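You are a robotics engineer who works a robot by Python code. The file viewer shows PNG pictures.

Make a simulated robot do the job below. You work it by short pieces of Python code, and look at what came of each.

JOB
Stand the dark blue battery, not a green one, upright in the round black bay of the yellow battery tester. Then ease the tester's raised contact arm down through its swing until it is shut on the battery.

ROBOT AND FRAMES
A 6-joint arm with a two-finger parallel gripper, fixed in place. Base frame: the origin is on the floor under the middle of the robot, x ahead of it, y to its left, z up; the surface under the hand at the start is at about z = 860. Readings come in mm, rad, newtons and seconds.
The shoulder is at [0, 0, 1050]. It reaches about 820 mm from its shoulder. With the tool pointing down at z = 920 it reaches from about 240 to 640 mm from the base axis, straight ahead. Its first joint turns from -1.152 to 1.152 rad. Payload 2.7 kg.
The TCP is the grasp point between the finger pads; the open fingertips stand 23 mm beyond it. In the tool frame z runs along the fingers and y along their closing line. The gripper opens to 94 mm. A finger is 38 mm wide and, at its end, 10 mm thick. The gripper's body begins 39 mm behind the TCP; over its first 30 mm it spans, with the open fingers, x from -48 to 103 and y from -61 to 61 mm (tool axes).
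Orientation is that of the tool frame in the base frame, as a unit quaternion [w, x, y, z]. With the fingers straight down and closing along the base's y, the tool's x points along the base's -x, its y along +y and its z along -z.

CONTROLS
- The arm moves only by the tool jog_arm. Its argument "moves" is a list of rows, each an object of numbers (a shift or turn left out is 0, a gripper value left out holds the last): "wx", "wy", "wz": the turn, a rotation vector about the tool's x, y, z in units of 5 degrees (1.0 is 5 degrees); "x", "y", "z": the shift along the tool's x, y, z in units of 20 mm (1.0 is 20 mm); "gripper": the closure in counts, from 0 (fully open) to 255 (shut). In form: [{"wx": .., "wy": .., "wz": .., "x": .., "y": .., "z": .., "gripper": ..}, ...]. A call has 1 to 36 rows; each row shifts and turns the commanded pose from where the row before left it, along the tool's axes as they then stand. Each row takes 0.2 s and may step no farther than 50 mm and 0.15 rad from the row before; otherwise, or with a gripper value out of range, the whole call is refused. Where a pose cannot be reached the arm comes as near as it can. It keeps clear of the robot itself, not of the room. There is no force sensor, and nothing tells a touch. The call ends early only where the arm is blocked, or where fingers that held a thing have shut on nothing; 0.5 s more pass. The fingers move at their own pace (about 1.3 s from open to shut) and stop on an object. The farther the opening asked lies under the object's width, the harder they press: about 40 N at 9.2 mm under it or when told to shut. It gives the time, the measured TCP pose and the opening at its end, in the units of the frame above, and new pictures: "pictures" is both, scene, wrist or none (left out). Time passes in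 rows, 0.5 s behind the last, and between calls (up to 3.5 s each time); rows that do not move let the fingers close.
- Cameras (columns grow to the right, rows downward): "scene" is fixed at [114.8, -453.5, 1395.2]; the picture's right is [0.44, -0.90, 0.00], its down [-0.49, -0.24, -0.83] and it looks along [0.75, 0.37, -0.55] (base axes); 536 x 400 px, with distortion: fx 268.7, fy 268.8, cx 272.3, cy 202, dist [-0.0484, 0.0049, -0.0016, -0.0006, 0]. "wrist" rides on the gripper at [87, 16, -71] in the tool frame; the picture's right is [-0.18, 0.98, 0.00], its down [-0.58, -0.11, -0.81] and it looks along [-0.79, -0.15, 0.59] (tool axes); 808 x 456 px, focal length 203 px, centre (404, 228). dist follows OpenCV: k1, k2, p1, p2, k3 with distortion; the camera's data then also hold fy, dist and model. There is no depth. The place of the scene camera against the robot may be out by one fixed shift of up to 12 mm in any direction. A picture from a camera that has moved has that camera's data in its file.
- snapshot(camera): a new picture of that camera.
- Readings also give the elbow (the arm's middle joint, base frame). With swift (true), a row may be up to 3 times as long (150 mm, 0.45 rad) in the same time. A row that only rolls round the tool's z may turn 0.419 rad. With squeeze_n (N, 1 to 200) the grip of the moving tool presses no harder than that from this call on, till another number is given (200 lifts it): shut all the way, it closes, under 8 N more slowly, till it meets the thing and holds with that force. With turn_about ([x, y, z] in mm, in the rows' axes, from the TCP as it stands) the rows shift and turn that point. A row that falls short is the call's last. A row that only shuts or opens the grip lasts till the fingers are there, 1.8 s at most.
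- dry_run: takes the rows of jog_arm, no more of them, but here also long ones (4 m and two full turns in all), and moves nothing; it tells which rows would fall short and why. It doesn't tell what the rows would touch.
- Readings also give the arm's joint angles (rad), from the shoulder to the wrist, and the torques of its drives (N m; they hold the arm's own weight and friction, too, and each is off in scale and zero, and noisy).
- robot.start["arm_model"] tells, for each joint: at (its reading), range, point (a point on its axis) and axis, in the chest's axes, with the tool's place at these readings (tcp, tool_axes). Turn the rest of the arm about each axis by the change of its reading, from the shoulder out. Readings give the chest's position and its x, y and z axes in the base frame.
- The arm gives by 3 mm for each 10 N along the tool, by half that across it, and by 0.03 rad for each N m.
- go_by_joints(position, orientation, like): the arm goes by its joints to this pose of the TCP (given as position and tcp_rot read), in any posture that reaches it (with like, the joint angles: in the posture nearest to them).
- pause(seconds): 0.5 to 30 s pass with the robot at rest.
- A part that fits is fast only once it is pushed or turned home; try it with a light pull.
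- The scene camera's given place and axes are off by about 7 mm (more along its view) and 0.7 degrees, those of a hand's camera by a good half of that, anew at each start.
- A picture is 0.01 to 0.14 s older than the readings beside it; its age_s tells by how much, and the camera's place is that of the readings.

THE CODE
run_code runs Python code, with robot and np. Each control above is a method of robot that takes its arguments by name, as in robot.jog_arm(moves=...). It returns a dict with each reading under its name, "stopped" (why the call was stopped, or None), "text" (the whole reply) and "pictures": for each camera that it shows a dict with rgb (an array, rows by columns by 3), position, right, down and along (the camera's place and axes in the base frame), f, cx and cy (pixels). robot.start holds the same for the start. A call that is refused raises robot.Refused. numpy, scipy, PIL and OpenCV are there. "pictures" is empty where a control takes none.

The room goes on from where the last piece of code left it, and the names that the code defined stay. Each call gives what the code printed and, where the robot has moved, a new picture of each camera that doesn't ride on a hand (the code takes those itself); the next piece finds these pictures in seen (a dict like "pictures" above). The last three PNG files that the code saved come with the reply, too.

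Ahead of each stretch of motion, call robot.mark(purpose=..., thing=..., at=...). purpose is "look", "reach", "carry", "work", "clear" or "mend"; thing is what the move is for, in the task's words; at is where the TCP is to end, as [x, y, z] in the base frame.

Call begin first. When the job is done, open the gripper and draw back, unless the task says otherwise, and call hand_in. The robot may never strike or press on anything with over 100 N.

Request:
begin()

```text
The code runs in /workdir/runs/start0.
time: 0.0
position: [401.7, -233.4, 1191.3]
tcp_rot: [0.0, 0.0, 1.0, 0.0]
grip_width: 94.4
joint angles: [0.422, 0.368, 0.0, 1.211, 0.0, 1.562, -0.421]
joint torques: [0.12, -10.87, -0.08, -6.11, -0.63, 0.05, 0.06]
elbow: [128.5, -57.4, 1339.2]
chest position: [-0.3, -1.0, 1050.8]
chest axes: [[1.0, -0.0004, 0.0], [0.0004, 1.0, 0.0], [0.0, 0.0, 1.0]]
at 0 s; pictures: scene
```

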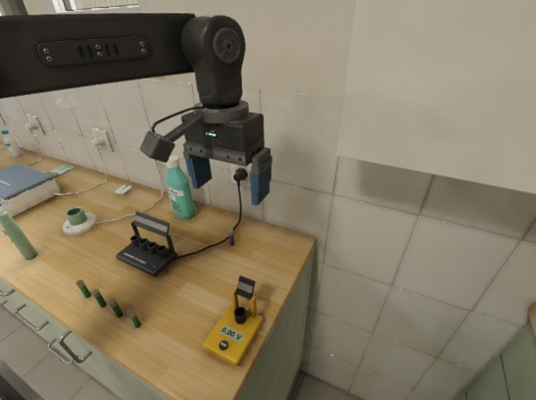

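```python
from PIL import Image
import cv2
print({k:v for k,v in robot.start.items() if k not in('pictures',)})
s=robot.snapshot(camera='scene'); w=robot.snapshot(camera='wrist')
print(s.keys())
S=s['pictures']['scene']; W=w['pictures']['wrist']
print({k:v for k,v in S.items() if k!='rgb'});print({k:v for k,v in W.items() if k!='rgb'})
Image.fromarray(W['rgb']).resize((1616,912),Image.LANCZOS).save('w0.png')
Image.fromarray(S['rgb']).crop((50,190,300,390)).resize((1500,1200),Image.BICUBIC).save('s0.png')
```

```text
{'stopped': None, 'text': 'time: 0.0\nposition: [401.7, -233.4, 1191.3]\ntcp_rot: [0.0, 0.0, 1.0, 0.0]\ngrip_width: 94.4\njoint angles: [0.422, 0.368, 0.0, 1.211, 0.0, 1.562, -0.421]\njoint torques: [0.12, -10.87, -0.08, -6.11, -0.63, 0.05, 0.06]\nelbow: [128.5, -57.4, 1339.2]\nchest position: [-0.3, -1.0, 1050.8]\nchest axes: [[1.0, -0.0004, 0.0], [0.0004, 1.0, 0.0], [0.0, 0.0, 1.0]]', 'time': 0.0, 'position': [401.7, -233.4, 1191.3], 'tcp_rot': [0.0, 0.0, 1.0, 0.0], 'grip_width': 94.4, 'joint angles': [0.422, 0.368, 0.0, 1.211, 0.0, 1.562, -0.421], 'joint torques': [0.12, -10.87, -0.08, -6.11, -0.63, 0.05, 0.06], 'elbow': [128.5, -57.4, 1339.2], 'chest position': [-0.3, -1.0, 1050.8], 'chest axes': [[1.0, -0.0004, 0.0], [0.0004, 1.0, 0.0], [0.0, 0.0, 1.0]], 'arm_model': {'at': [0.42167, 0.36914, 0.0, 1.21091, 0.0, 1.56155, -0.42132], 'range': [[-1.11701, 1.11701], [-1.46608, 2.05949], [0.0, 0.0], [0.03491, 2.56563], [-2.86234, 2.86234], [-2.00713, 2.00713], [-3.00197, 3.00197]], 'point': [[0.0, 0.0, -117.0], [0.0, 0.0, 0.0], [31.6, -14.2, 89.5], [129.4, -58.0, 288.3], [223.0, -100.0, 315.6], [401.7, -233.4, 313.6], [401.7, -233.4, 248.6]], 'axis': [[0.0, 0.0, -1.0], [0.4092, 0.9124, 0.0], [0.0, 0.0, 0.0], [0.4092, 0.9124, 0.0], [0.9124, -0.4092, -0.0092],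 [0.4092, 0.9124, -0.0001], [0.0, -0.0001, -1.0]], 'slides': [False, False, False, False, False, False, False], 'tcp': [401.7, -233.4, 141.6], 'tool_axes': [[-1.0, 0.0003, 0.0], [0.0003, 1.0, -0.0001], [0.0, -0.0001, -1.0]]}}
dict_keys(['stopped', 'text', 'taken', 'pictures'])
{'position': array([ 114.8, -453.5, 1395.2]), 'right': array([ 0.4397, -0.8981,  0.    ]), 'down': array([-0.4943, -0.242 , -0.8349]), 'along': array([ 0.7498,  0.3671, -0.5504]), 'f': 268.7, 'cx': 272.3, 'cy': 202.0, 'fy': 268.8, 'dist': array([-0.0484,  0.0049, -0.0016, -0.0006,  0.    ]), 'model': 'radial', 'age_s': 0.027}
{'position': array([ 315.6, -218.4, 1261.9]), 'right': array([ 0.1842,  0.9829, -0.    ]), 'down': array([ 0.5822, -0.1091,  0.8057]), 'along': array([ 0.7919, -0.1485, -0.5924]), 'f': 203.2, 'cx': 404.0, 'cy': 228.0, 'age_s': 0.054}
at 0 s; pictures: w0.png, s0.png
```

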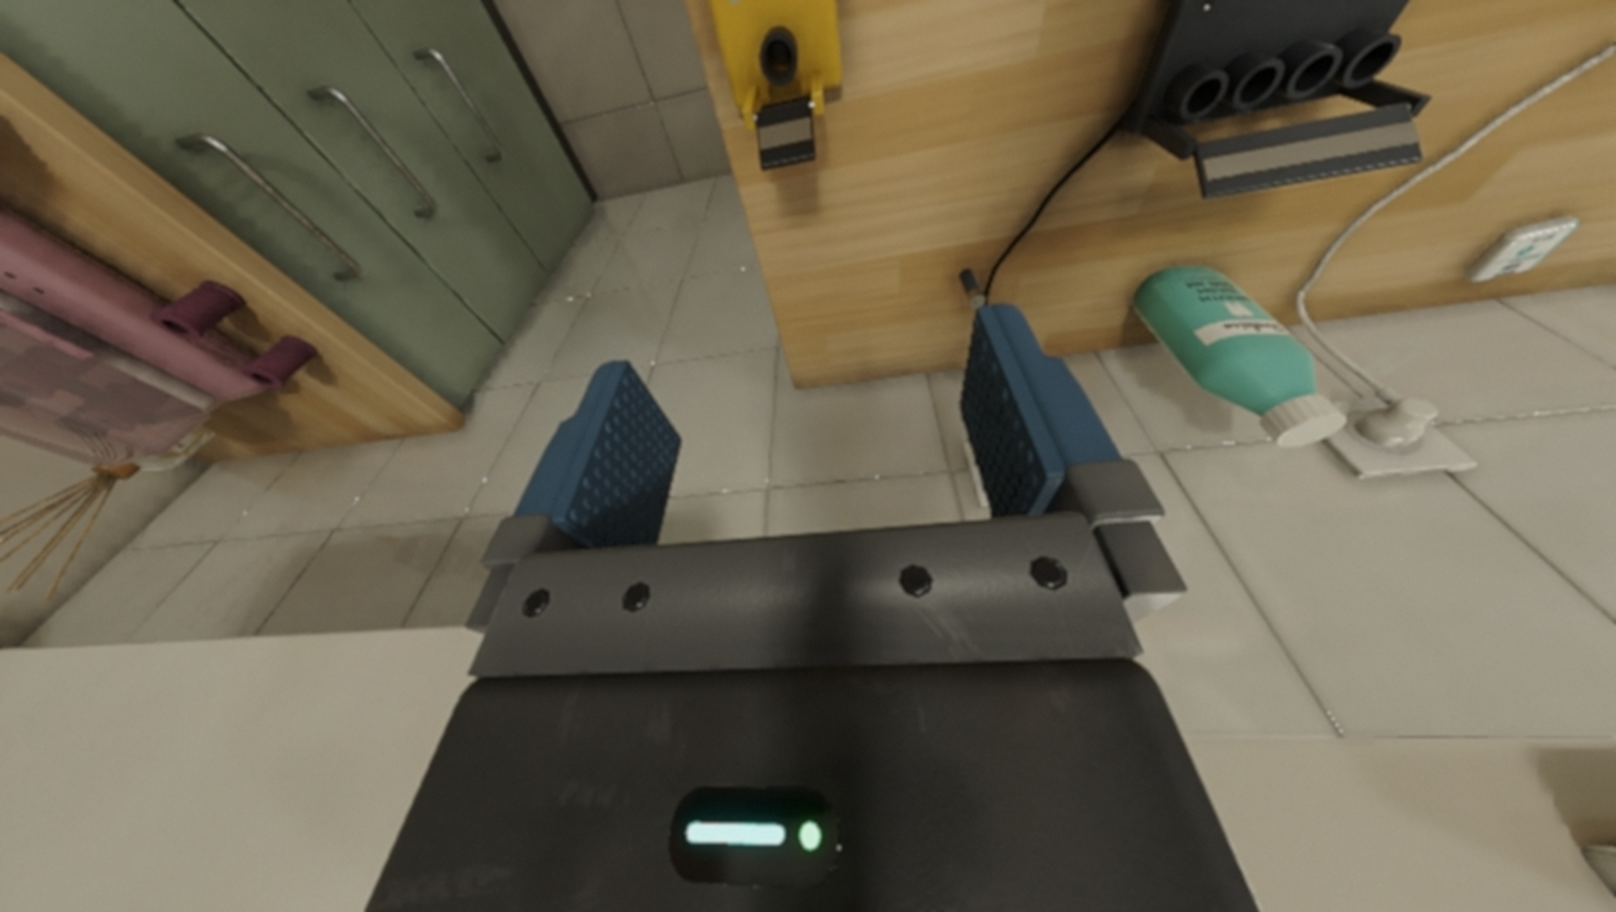

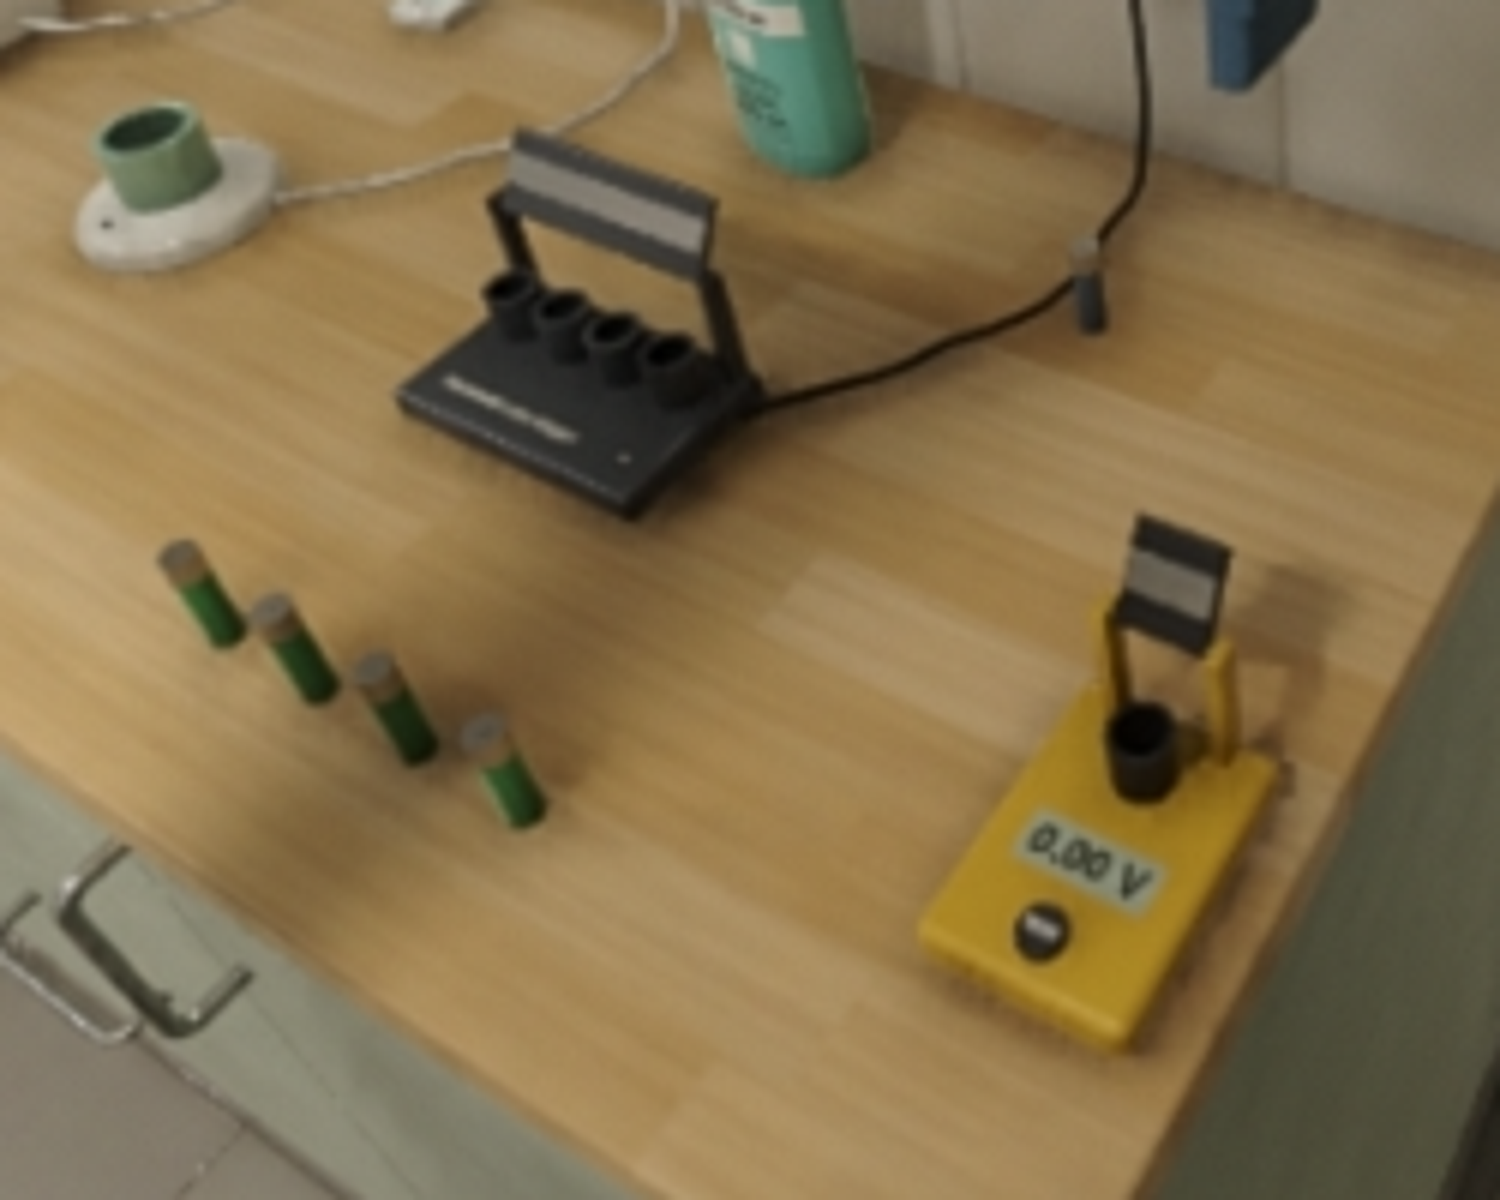

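```python
from scipy.spatial.transform import Rotation as Rot
def snap(cam,n=6):
    ps=[robot.snapshot(camera=cam)['pictures'][cam] for i in range(n)]
    P=dict(ps[-1]); P['rgb']=np.mean([p['rgb'].astype(float) for p in ps],0)
    return P
def K(P): return np.array([[P['f'],0,P['cx']],[0,P.get('fy',P['f']),P['cy']],[0,0,1.]])
def Rm(P): return np.array([P['right'],P['down'],P['along']]).T
def ray(P,u,v):
    d=cv2.undistortPoints(np.array([[[u,v]]],float),K(P),np.array(P.get('dist',np.zeros(5)),float))[0,0]
    r=Rm(P)@np.array([d[0],d[1],1]); return r/np.linalg.norm(r)
def onz(P,u,v,z):
    r=ray(P,u,v); return P['position']+r*(z-P['position'][2])/r[2]
def proj(P,X):
    X=np.atleast_2d(np.array(X,float)); c=(X-P['position'])@Rm(P)
    return cv2.projectPoints(c,np.zeros(3),np.zeros(3),K(P),np.array(P.get('dist',np.zeros(5)),float))[0][:,0]
def tri(obs):
    A=np.zeros((3,3));b=np.zeros(3)
    for P,u,v in obs:
        r=ray(P,u,v);M=np.eye(3)-np.outer(r,r);A+=M;b+=M@P['position']
    X=np.linalg.solve(A,b)
    return X,[np.round(proj(P,X)[0]-[u,v],1) for P,u,v in obs]
def crop(P,box,sc,name,pts=None,gam=1.0,grid=10):
    x0,y0,x1,y1=box
    a=np.clip(P['rgb'][y0:y1,x0:x1].astype(float)/255,0,1)**gam*255
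    im=cv2.resize(a.astype(np.float32),None,fx=sc,fy=sc,interpolation=cv2.INTER_CUBIC).clip(0,255).astype(np.uint8).copy()
    for x in range((x0//grid+1)*grid,x1,grid):
        X=int((x-x0+.5)*sc);cv2.line(im,(X,0),(X,10),(255,0,0),1);cv2.putText(im,str(x),(X-12,22),0,.4,(255,0,0),1)
    for y in range((y0//grid+1)*grid,y1,grid):
        Y=int((y-y0+.5)*sc);cv2.line(im,(0,Y),(10,Y),(255,0,0),1);cv2.putText(im,str(y),(12,Y+4),0,.4,(255,0,0),1)
    if pts is not None:
        for u,v in pts: cv2.circle(im,(int((u-x0+.5)*sc),int((v-y0+.5)*sc)),2,(255,0,255),-1)
    Image.fromarray(im).save(name)
S0=snap('scene',10);W0=snap('wrist',10)
crop(S0,(195,265,275,370),12,'a.png',gam=.7)
crop(W0,(345,0,435,95),12,'b.png',gam=.7)
crop(S0,(215,220,250,255),24,'c.png',gam=.7,grid=5)
print(onz(S0,232,243,860),onz(W0,483,138,860))
```

```text
[594.71017634 -86.437251   860.        ] [572.02241407 -99.02536117 860.        ]
at 0 s; pictures: a.png, b.png, c.png
```

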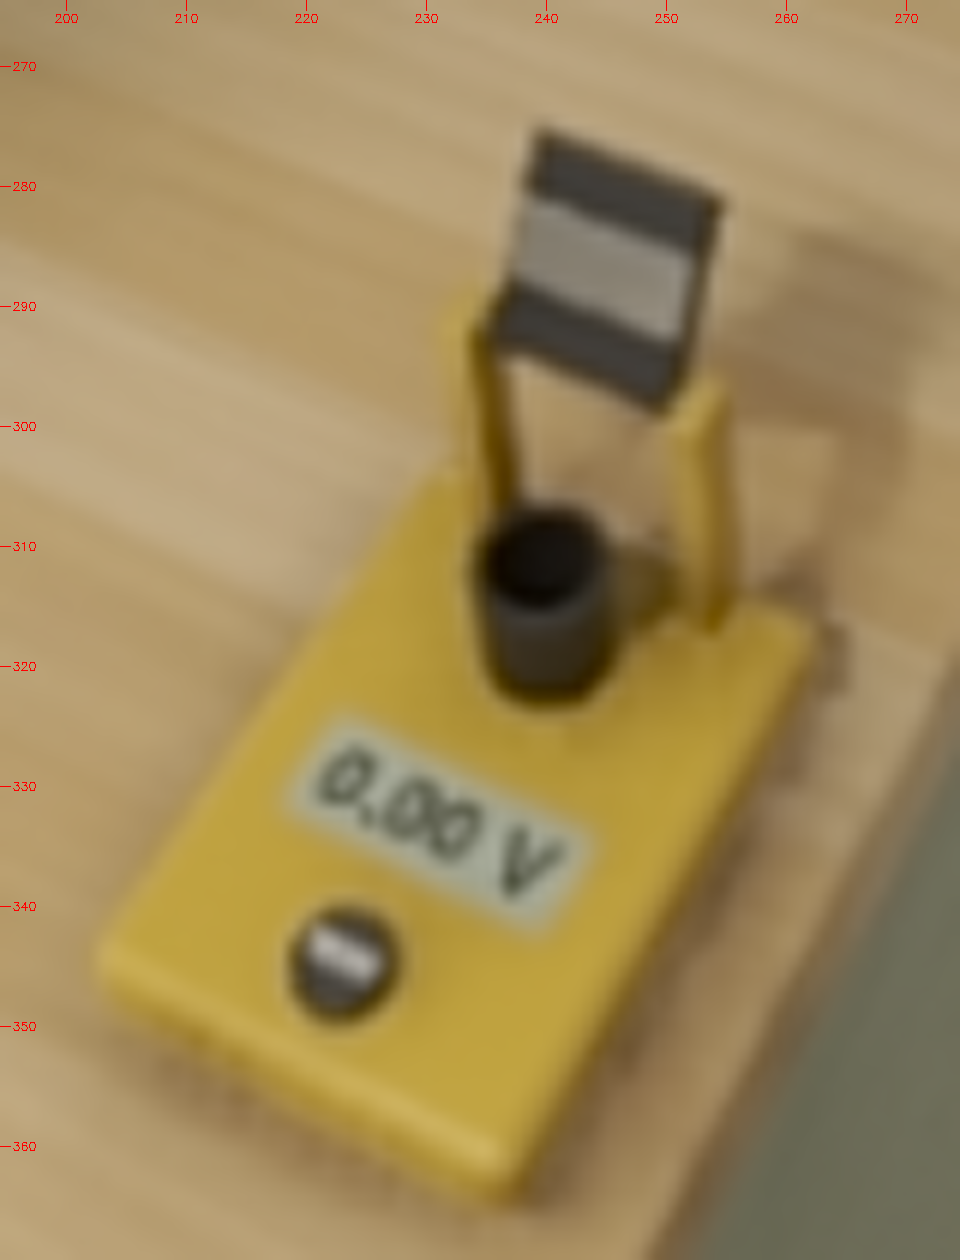

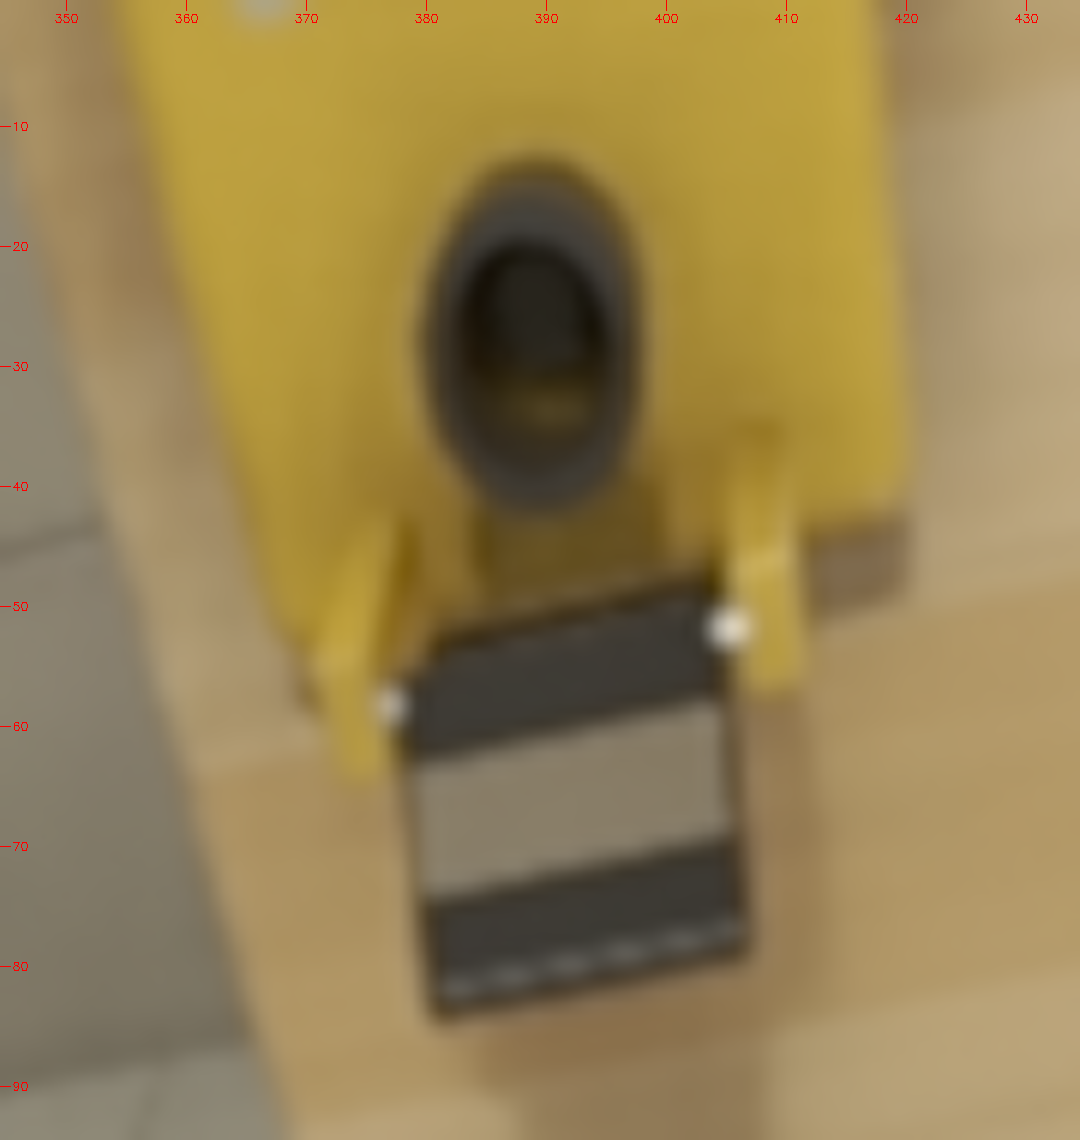

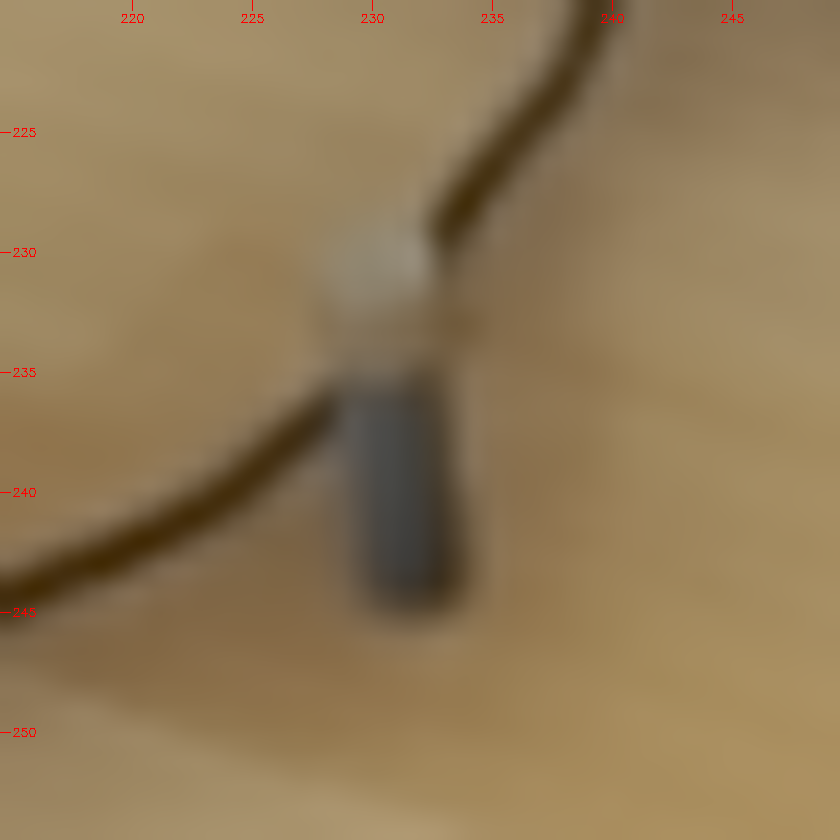

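```python
crop(W0,(465,120,520,175),18,'a.png',gam=.7,grid=5)
crop(W0,(550,0,730,110),8,'b.png',gam=.6)
crop(S0,(105,200,190,285),12,'c.png',gam=.6)
print('bay',tri([(S0,239.5,311),(W0,388.8,29)]))
print('tipL',tri([(S0,239.3,275.3),(W0,406.5,77)]))
print('tipR',tri([(S0,254.6,281.5),(W0,380.5,82.3)]))
print('corner',tri([(S0,316,237.5),(W0,397.5,194)]))
print('hingeL',tri([(S0,235,291.5),(W0,405.3,51.8)]))
print('hingeR',tri([(S0,251,298),(W0,376.8,58.3)]))
```

```text
bay (array([ 371.05589316, -250.1274284 ,  922.68056574]), [array([-2.6,  1.3]), array([-1.9,  5.6])])
tipL (array([ 404.42913449, -234.42649265,  984.74017897]), [array([-2.4,  1.5]), array([-2. ,  5.3])])
tipR (array([ 406.42673627, -266.58551528,  979.93791533]), [array([-2.8,  2. ]), array([-1.8,  6.1])])
corner (array([ 687.39141276, -306.66742976,  882.48159343]), [array([-1.7,  2.8]), array([-0.5,  3.6])])
hingeL (array([ 388.22191235, -232.56840489,  953.8323172 ]), [array([-2.1,  1.2]), array([-1.8,  4.7])])
hingeR (array([ 388.97189222, -267.96487509,  952.26570549]), [array([-2.5,  1.5]), array([-1.5,  5.3])])
at 0 s; pictures: a.png, b.png, c.png
```

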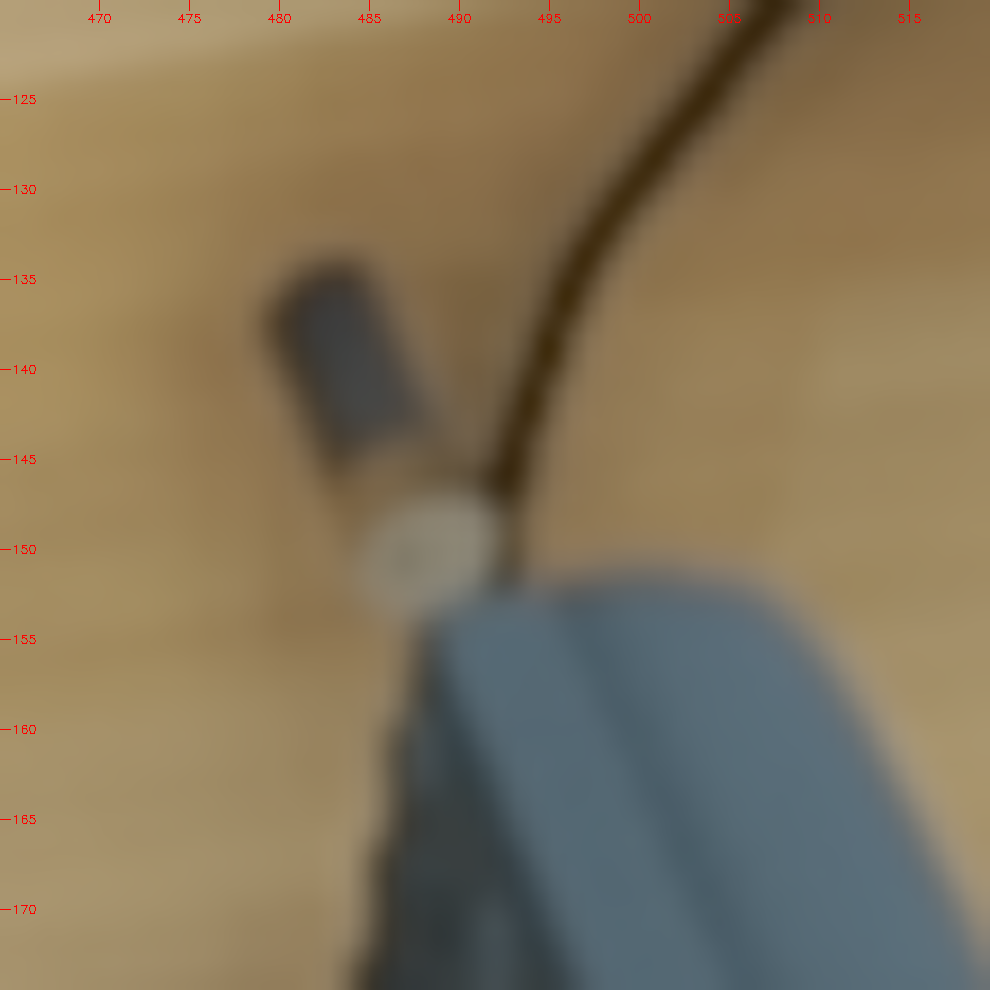

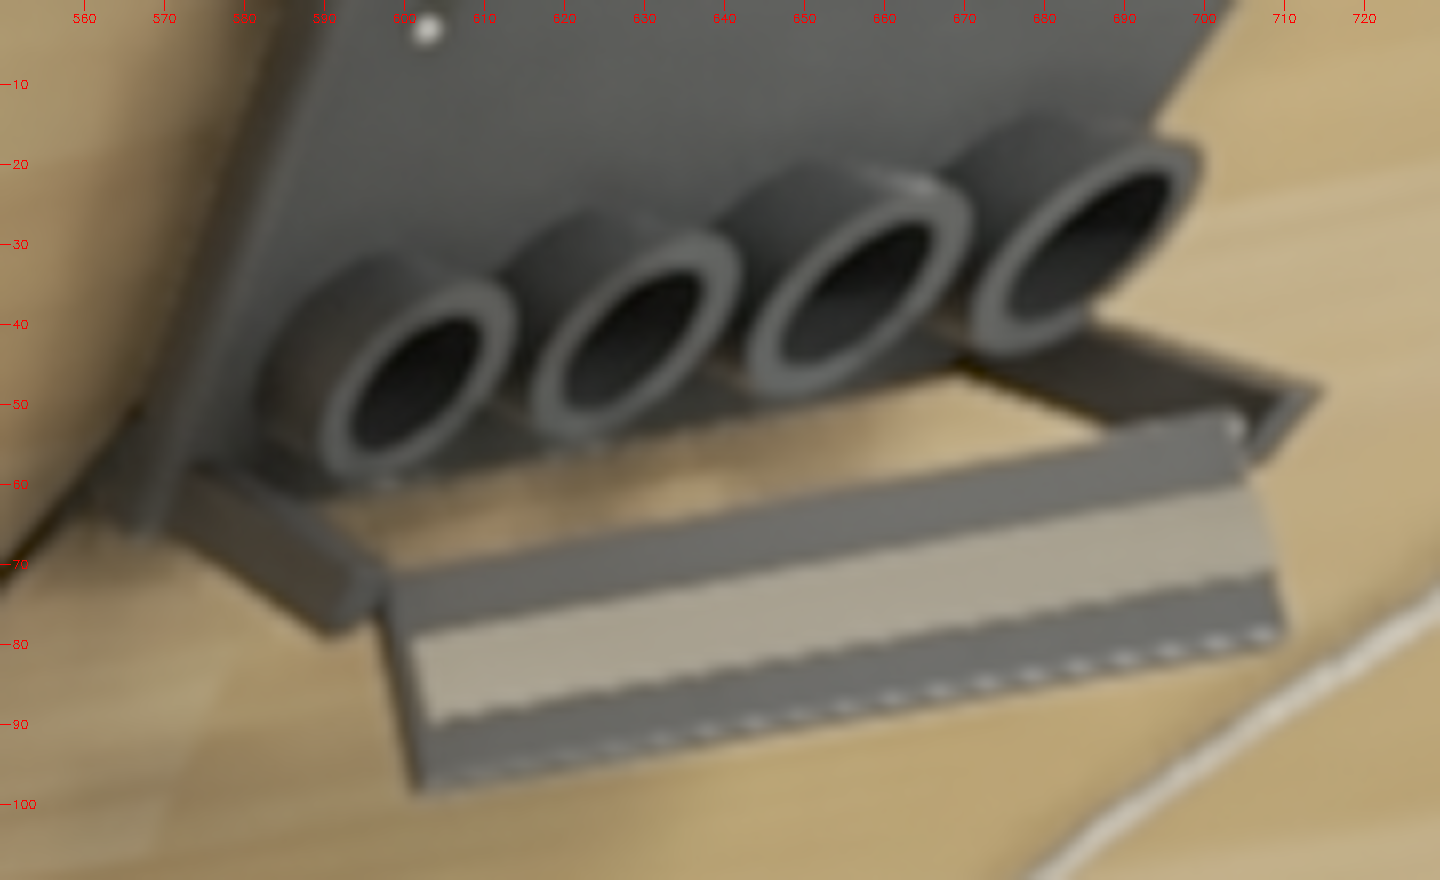

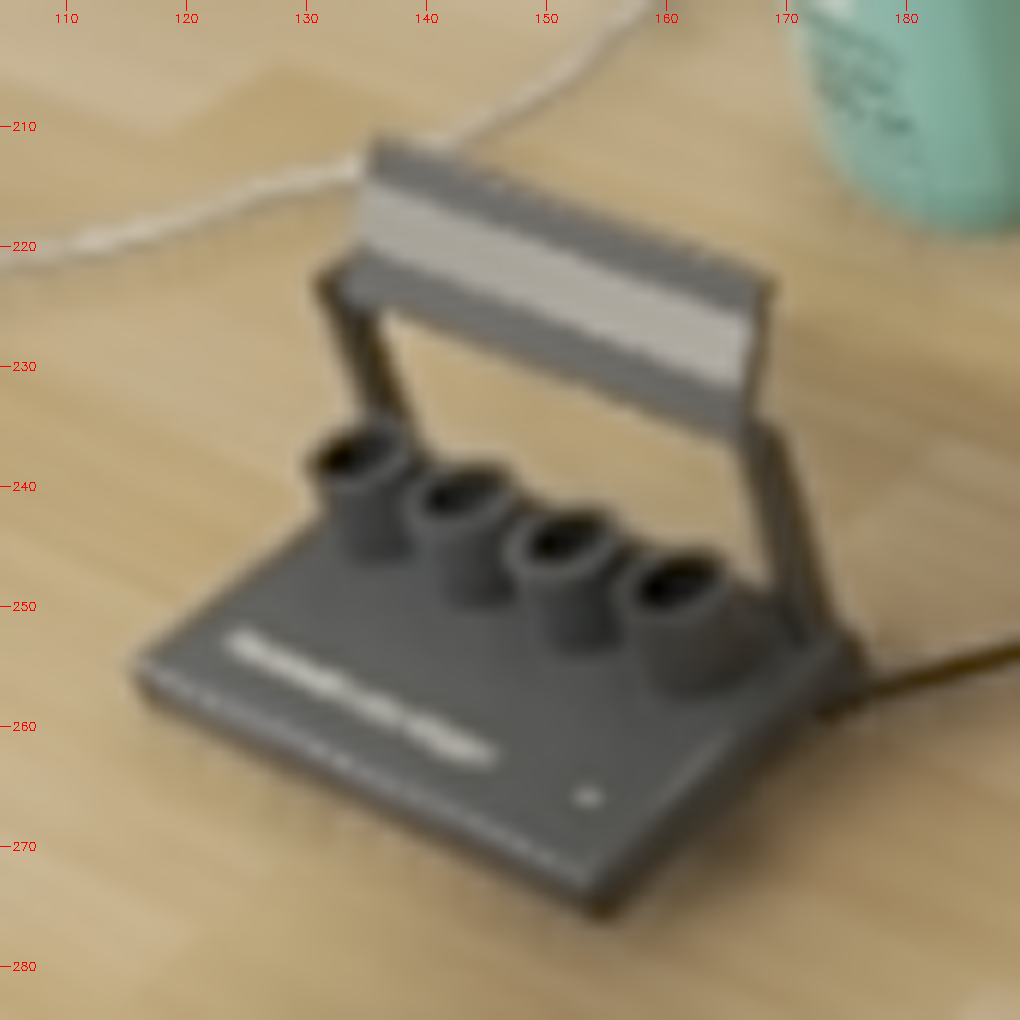

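```python
def Rq(q): return Rot.from_quat([q[1],q[2],q[3],q[0]]).as_matrix()
p0=np.array(robot.start['position']);R0=Rq(robot.start['tcp_rot'])
F=np.array([[sx*19,sy*y,z] for sx in(1,-1) for sy in (1,-1) for y in(47.2,57.2) for z in(23,)]+[[sx*19,sy*47.2,-23] for sx in(1,-1) for sy in (1,-1)])
crop(W0,(225,160,365,320),8,'a.png',proj(W0,p0+F@R0.T),gam=.6)
crop(W0,(465,140,605,310),8,'b.png',proj(W0,p0+F@R0.T),gam=.6)
crop(S0,(130,90,285,215),9,'c.png',proj(S0,p0+F@R0.T),gam=.55)
print(np.c_[F,proj(W0,p0+F@R0.T).round(1),proj(S0,p0+F@R0.T).round(1)])
```

```text
[[ 19.   47.2  23.  490.2 150.  195.1 197.1]
 [ 19.   57.2  23.  510.9 146.7 190.1 195.6]
 [ 19.  -47.2  23.  319.9 177.  246.4 212.5]
 [ 19.  -57.2  23.  304.2 179.5 252.4 214.3]
 [-19.   47.2  23.  481.4 201.1 209.7 186.3]
 [-19.   57.2  23.  497.4 199.1 205.  185. ]
 [-19.  -47.2  23.  346.6 217.8 258.9 199.7]
 [-19.  -57.2  23.  333.8 219.4 264.6 201.2]
 [ 19.   47.2 -23.  520.8 220.6 190.2 171. ]
 [ 19.  -47.2 -23.  294.6 244.8 244.6 184.8]
 [-19.   47.2 -23.  501.2 264.8 206.1 161.3]
 [-19.  -47.2 -23.  333.6 277.9 258.1 173.2]]
at 0 s; pictures: a.png, b.png, c.png
```

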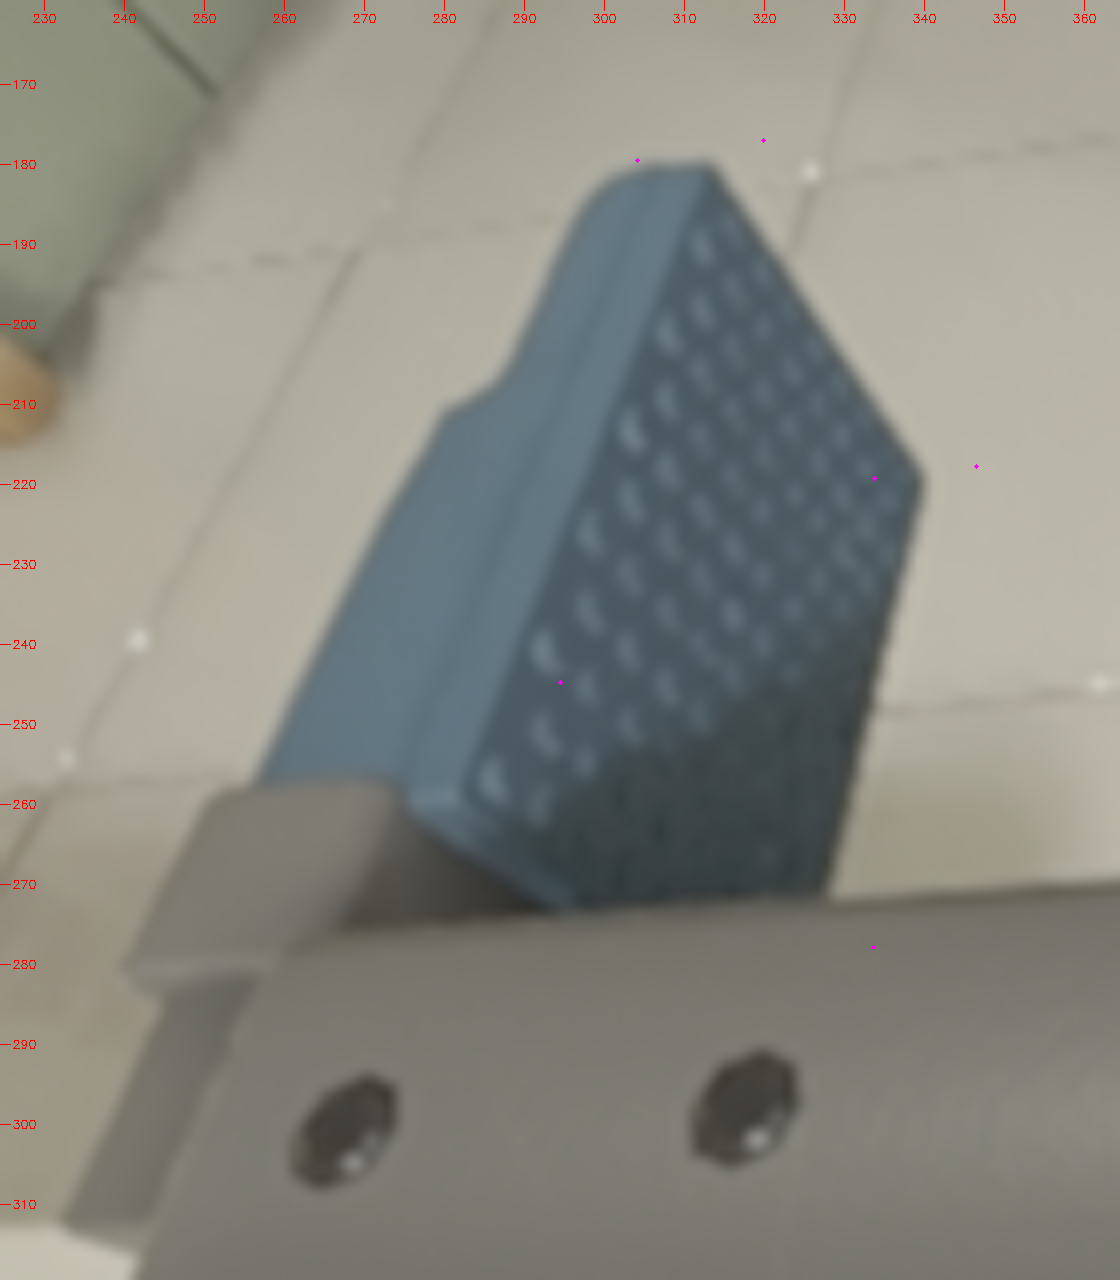

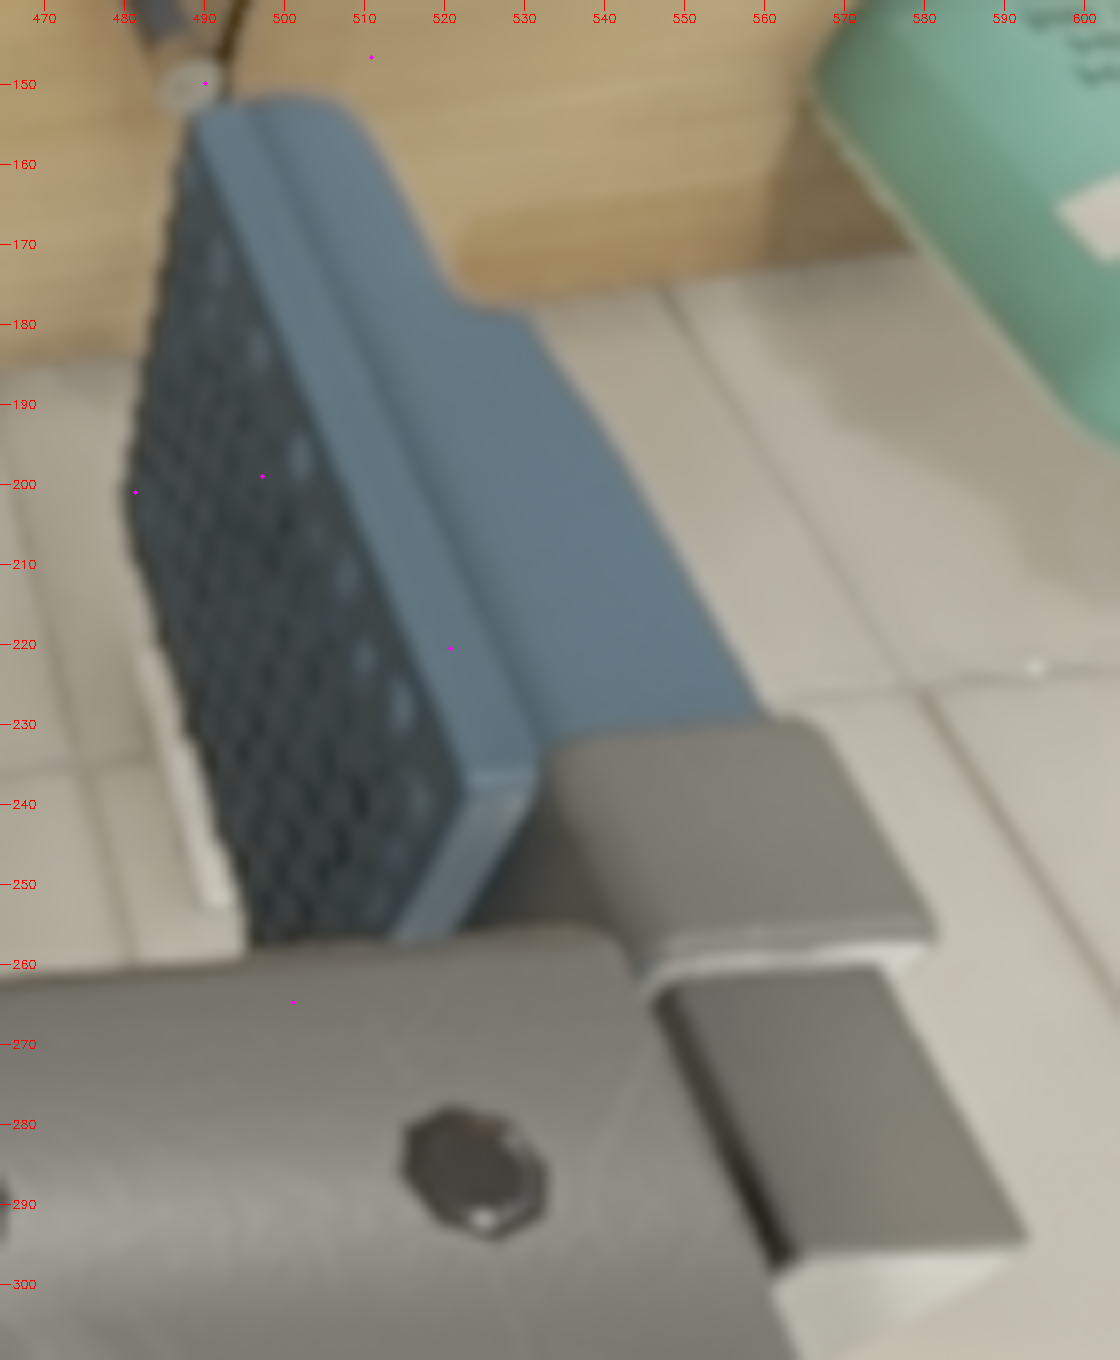

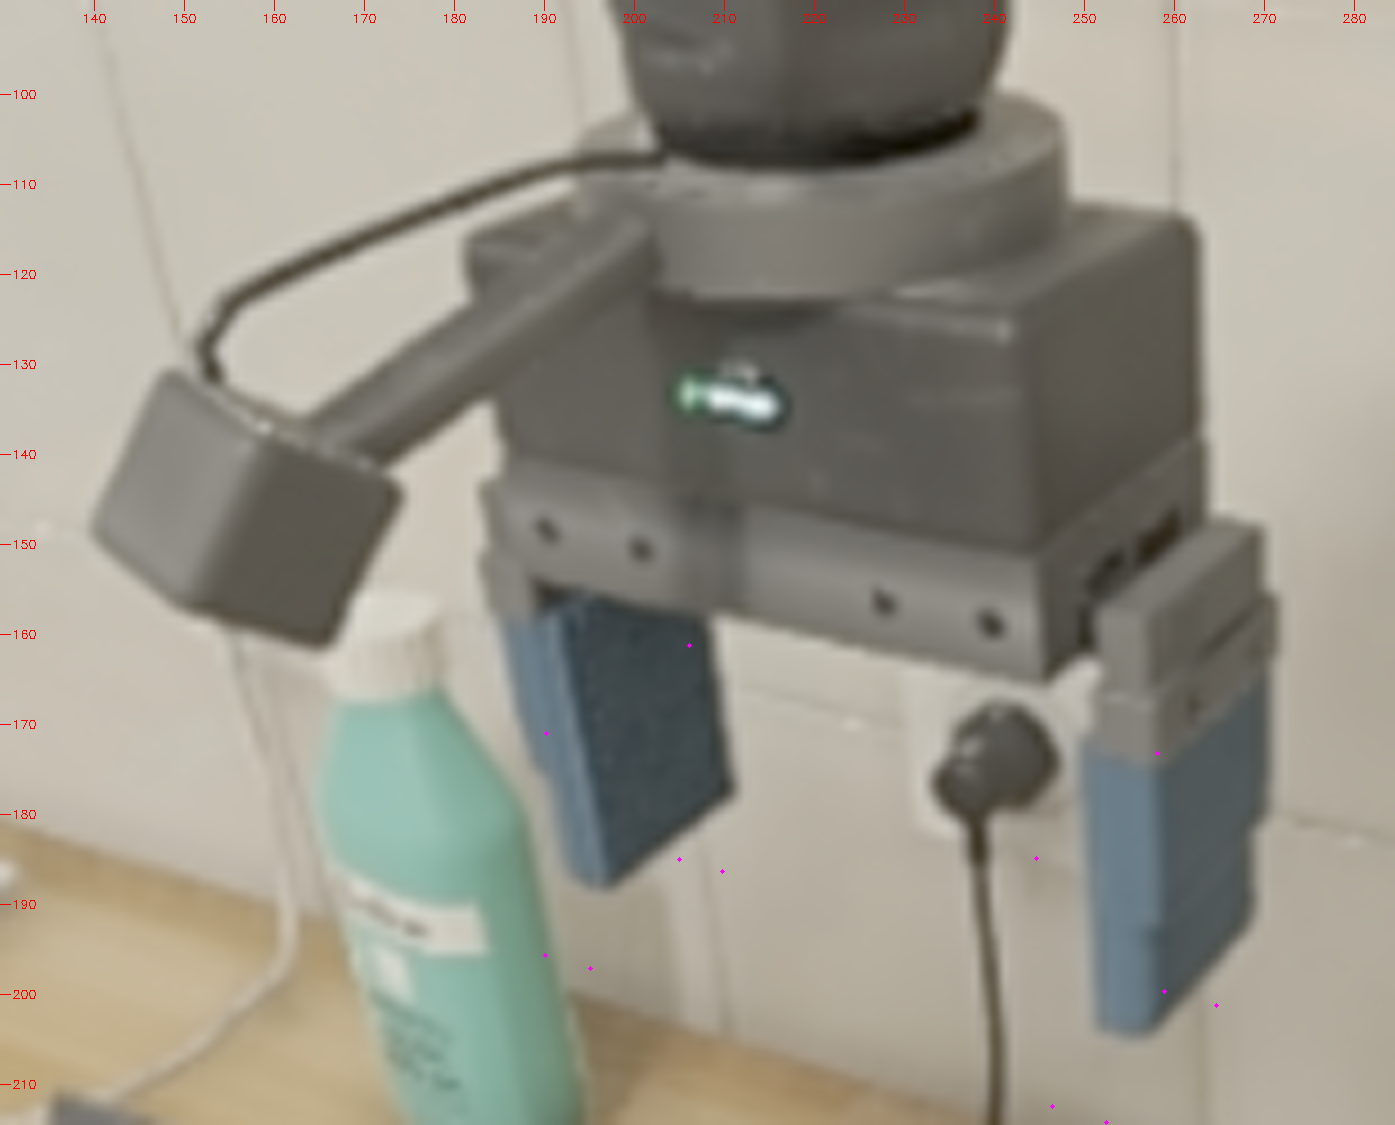

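```python
from scipy.optimize import least_squares
# views: name -> (P, kind, tcp pos, tcp R)
V={'S0':(S0,'s',p0,R0),'W0':(W0,'w',p0,R0)}
def corr(name,x):
    P,k,p,R=V[name];Q=dict(P)
    if k=='s':
        M=Rot.from_rotvec(x[3:6]).as_matrix()@Rm(P);Q['position']=P['position']+x[0:3]
    else:
        M=R@Rot.from_rotvec(x[9:12]).as_matrix()@R.T@Rm(P);Q['position']=P['position']+R@x[6:9]
    Q['right'],Q['down'],Q['along']=M.T
    return Q
OBS={'bay':[('S0',239.5,311),('W0',388.8,29)],
'tipL':[('S0',239.3,275.3),('W0',406.5,78)],'tipR':[('S0',254.6,281.5),('W0',380.5,83.3)],
'stA':[('S0',238.5,280.6),('W0',405.3,69.3)],'stB':[('S0',252.4,286),('W0',380,74.7)],'stC':[('S0',236.8,287.8),('W0',404.5,58)],'stD':[('S0',250.8,293.1),('W0',379,63.5)],
'led':[('S0',153.4,265.8),('W0',602.9,3.2)],
'c1':[('S0',160.5,248.3),('W0',601.5,47.3)],'c2':[('S0',151.6,244.7),('W0',628.8,41.5)],'c3':[('S0',143,241),('W0',656.7,35.8)],'c4':[('S0',134.3,237.4),('W0',685.5,30)],
'l1':[('S0',167.2,226),('W0',603,90)],'l2':[('S0',166.2,232.3),('W0',600.7,79.5)],'l3':[('S0',135,214.5),('W0',708.5,71)],'l4':[('S0',134,220),('W0',705.5,60)],
'btop':[('S0',230.3,230.5),('W0',488.3,150.3)],'bbase':[('S0',231.8,243.5),('W0',482.5,137.3)],'corner':[('S0',316,237.5),('W0',397.5,194)]}
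ONT=['bbase','corner']
# tool points: (view, fn(g), u,v) ; g=[halfgap,halfwidth,tipz,sx,sy1,sy2,sz,table]
TO=[('W0',lambda g:[g[1],g[0],g[2]],488.3,153.3),('W0',lambda g:[-g[1],g[0],g[2]],479.8,202),('W0',lambda g:[g[1],-g[0],g[2]],313.6,179.8),('W0',lambda g:[-g[1],-g[0],g[2]],340.2,219.3),
('S0',lambda g:[g[1],g[0],g[2]],197.3,188.5),('S0',lambda g:[-g[1],g[0],g[2]],211.3,177.8),('S0',lambda g:[g[1],-g[0],g[2]],251.3,203.7),
('W0',lambda g:[g[3],-g[4],g[6]],267.5,301),('W0',lambda g:[g[3],-g[5],g[6]],317.7,298),('W0',lambda g:[g[3],g[5],g[6]],457.4,290),('W0',lambda g:[g[3],g[4],g[6]],523.8,286),
('S0',lambda g:[g[3],-g[4],g[6]],239.6,158.8),('S0',lambda g:[g[3],-g[5],g[6]],227.7,156.5),('S0',lambda g:[g[3],g[5],g[6]],200.8,150.6),('S0',lambda g:[g[3],g[4],g[6]],190.3,148.3)]
def BA(verbose=True):
    global X,PT,C,G
    names=list(OBS)
    x0=np.r_[np.zeros(12),[47.5,19,23,28,42,22,-48,860],np.concatenate([tri([(V[n][0],u,v) for n,u,v in OBS[k]])[0] for k in names])]
    def res(x):
        C={n:corr(n,x) for n in V};g=x[12:20];r=[x[0:3]/9,x[3:6]/.012,x[6:9]/3,x[9:12]/.006,[(g[0]-47.5)/.7,(g[1]-19)/.5,(g[2]-23)/.5,(g[7]-860)/5]]
        for n,f,u,v in TO: r.append((proj(C[n],V[n][2]+V[n][3]@np.array(f(g)))[0]-[u,v])/.7)
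        for i,k in enumerate(names):
            Xp=x[20+3*i:23+3*i]
            for n,u,v in OBS[k]: r.append((proj(C[n],Xp)[0]-[u,v])/.5)
            if k in ONT: r.append([(Xp[2]-g[7])/1])
        return np.concatenate(r)
    o=least_squares(res,x0,loss='soft_l1',x_scale='jac',f_scale=1.5);X=o.x;G=X[12:20]
    PT={k:X[20+3*i:23+3*i] for i,k in enumerate(names)};C={n:corr(n,X) for n in V}
    sd=np.sqrt(np.diag(np.linalg.inv(o.jac.T@o.jac)))
    np.set_printoptions(suppress=True,precision=2,linewidth=160)
    print('cost',o.cost,len(o.fun)-len(X));print(X[:3],np.degrees(X[3:6]),X[6:9],np.degrees(X[9:12]),G)
    if verbose:
        for i,k in enumerate(names): print(k,PT[k],'sd',sd[20+3*i:23+3*i],np.concatenate([proj(C[n],PT[k])[0]-[u,v] for n,u,v in OBS[k]]).round(1))
        print([ (proj(C[n],V[n][2]+V[n][3]@np.array(f(G)))[0]-[u,v]).round(1).tolist() for n,f,u,v in TO])
BA()
```

```text
cost 6.511667712962532 47
[-2.19  8.61 -9.2 ] [-0.29  0.9  -0.5 ] [-0.28  1.89  2.05] [ 0.02 -0.15 -0.38] [ 48.19  18.38  22.9   26.49  39.58  21.71 -48.46 857.58]
bay [ 370.99 -246.2   901.96] sd [1.75 0.89 4.19] [-0.2  0.1 -0.1  0.1]
tipL [ 407.63 -229.84  963.73] sd [1.67 0.78 3.53] [ 0.2 -0.1  0.1 -0.1]
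tipR [ 408.35 -263.37  961.1 ] sd [1.65 0.88 3.43] [-0.2  0.1 -0.   0.1]
stA [ 401.55 -230.32  954.07] sd [1.66 0.79 3.61] [-0.  0. -0.  0.]
stB [ 401.06 -262.36  955.3 ] sd [1.62 0.87 3.47] [-0.1  0.1 -0.   0. ]
stC [ 393.9  -229.9   940.18] sd [1.67 0.81 3.78] [ 0. -0.  0. -0.]
stD [ 393.09 -262.36  942.56] sd [1.64 0.89 3.63] [-0.2  0.1 -0.   0.1]
led [400.66  27.09 874.06] sd [2.61 4.94 6.93] [ 0.3  0.   0.1 -0. ]
c1 [441.08  35.39 896.51] sd [3.35 5.71 7.42] [ 0.2  0.   0.1 -0. ]
c2 [441.35  68.82 895.28] sd [3.54 6.76 7.92] [-0. -0. -0.  0.]
c3 [441.25 100.72 895.83] sd [3.7  7.81 8.34] [-0.1 -0.  -0.   0. ]
c4 [441.78 134.12 894.88] sd [3.87 8.94 8.75] [0.2 0.1 0.1 0. ]
l1 [469.54  22.17 955.17] sd [4.23 6.24 7.27] [ 0.  0.  0. -0.]
l2 [464.25  26.01 936.86] sd [3.99 6.07 7.34] [ 0.1  0.   0.  -0. ]
l3 [471.65 142.9  950.95] sd [ 5.22 11.09  9.12] [-0.1 -0.1 -0.  -0. ]
l4 [464.76 144.96 936.  ] sd [ 4.82 10.57  9.02] [-0. -0. -0. -0.]
btop [569.64 -96.86 907.16] sd [5.1  3.   6.35] [-0.1  0.1 -0.   0.1]
bbase [571.36 -96.33 857.61] sd [3.43 2.17 4.28] [ 0.1 -0.   0.1 -0. ]
corner [ 699.35 -304.2   857.45] sd [4.97 2.02 4.26] [-0.1 -0.2 -0.2 -0. ]
[[0.0, -0.1], [-0.0, 0.5], [-0.1, -0.2], [0.5, -0.3], [-0.0, -0.0], [0.1, 0.2], [0.0, -0.1], [0.1, 0.2], [-0.1, 0.2], [-0.1, -0.2], [0.1, -0.2], [0.0, 0.0], [0.0, -0.2], [-0.0, -0.1], [0.1, 0.0]]
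at 0 s; pictures: none, as the robot has not moved
```

```python
cmd={'p':p0.copy(),'R':R0.copy(),'g':0.}
def mkrows(poses):
    rows=[];p,R=cmd['p'],cmd['R']
    for q,Q,g in poses:
        d=R.T@(q-p)/20;w=np.degrees(Rot.from_matrix(R.T@Q).as_rotvec())/5
        rows.append(dict(x=float(d[0]),y=float(d[1]),z=float(d[2]),wx=float(w[0]),wy=float(w[1]),wz=float(w[2]),gripper=float(g)));p,R=q,Q
    return rows
def ease(n): t=np.arange(1,n+1)/n; return t*t*(3-2*t)
def path(ctrl,n,R=None,g=None):
    from scipy.special import comb
    c=np.array([cmd['p']]+[np.array(k,float) for k in ctrl]);m=len(c)-1
    t=np.linspace(0,1,400);B=np.array([comb(m,i)*t**i*(1-t)**(m-i) for i in range(m+1)]).T@c
    s=np.r_[0,np.cumsum(np.linalg.norm(np.diff(B,axis=0),axis=1))]+t*1e-9;s/=s[-1]
    R=cmd['R'] if R is None else R;g=cmd['g'] if g is None else g
    rv=Rot.from_matrix(cmd['R'].T@R).as_rotvec()
    return [(np.array([np.interp(e,s,B[:,k]) for k in range(3)]),cmd['R']@Rot.from_rotvec(rv*e).as_matrix(),cmd['g']+(g-cmd['g'])*e) for e in ease(n)]
def go(poses,**kw):
    global last
    last=robot.jog_arm(moves=mkrows(poses),**kw)
    cmd['p'],cmd['R'],cmd['g']=poses[-1]
    print(last['stopped']);print(last['text']);print('cmd',cmd['p'])
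def views(i):
    p=np.array(last['position']);R=Rq(last['tcp_rot'])
    S=snap('scene',8);W=snap('wrist',8);V['S%s'%i]=(S,'s',p,R);V['W%s'%i]=(W,'w',p,R)
    C['S%s'%i]=corr('S%s'%i,X);C['W%s'%i]=corr('W%s'%i,X)
    return C['S%s'%i],C['W%s'%i]
ps=path([[555,-102,1070],[561.5,-96.5,965]],14,g=140)
print(robot.dry_run(moves=mkrows(ps+[(np.array([561.5,-96.5,912]),R0,140)]))['text'])
robot.mark(purpose='reach',thing='dark blue battery',at=[561.5,-96.5,914])
go(ps)
S1,W1=views(1)
crop(W1,(0,0,808,456),2,'a.png',proj(W1,[PT['btop'],PT['bbase'],PT['corner']]),grid=50,gam=.8)
```

```text
every row is in reach
None
time: 3.2
position: [560.2, -94.8, 964.3]
tcp_rot: [0.0, 0.002, 1.0, -0.001]
grip_width: 41.9
joint angles: [0.082, 0.866, 0.0, 1.11, -0.002, 1.168, -0.079]
joint torques: [0.25, -15.16, -0.05, -5.51, -0.58, -0.05, 0.03]
elbow: [260.0, -20.1, 1235.6]
joints allow a turn about the tool's z of: [2.967, -2.793]
chest position: [-0.3, -1.0, 1050.8]
chest axes: [[1.0, 0.0, 0.0], [0.0, 1.0, 0.0], [0.0, 0.0, 1.0]]
cmd [561.5 -96.5 965. ]
at 3 s; pictures: scene, a.png
```

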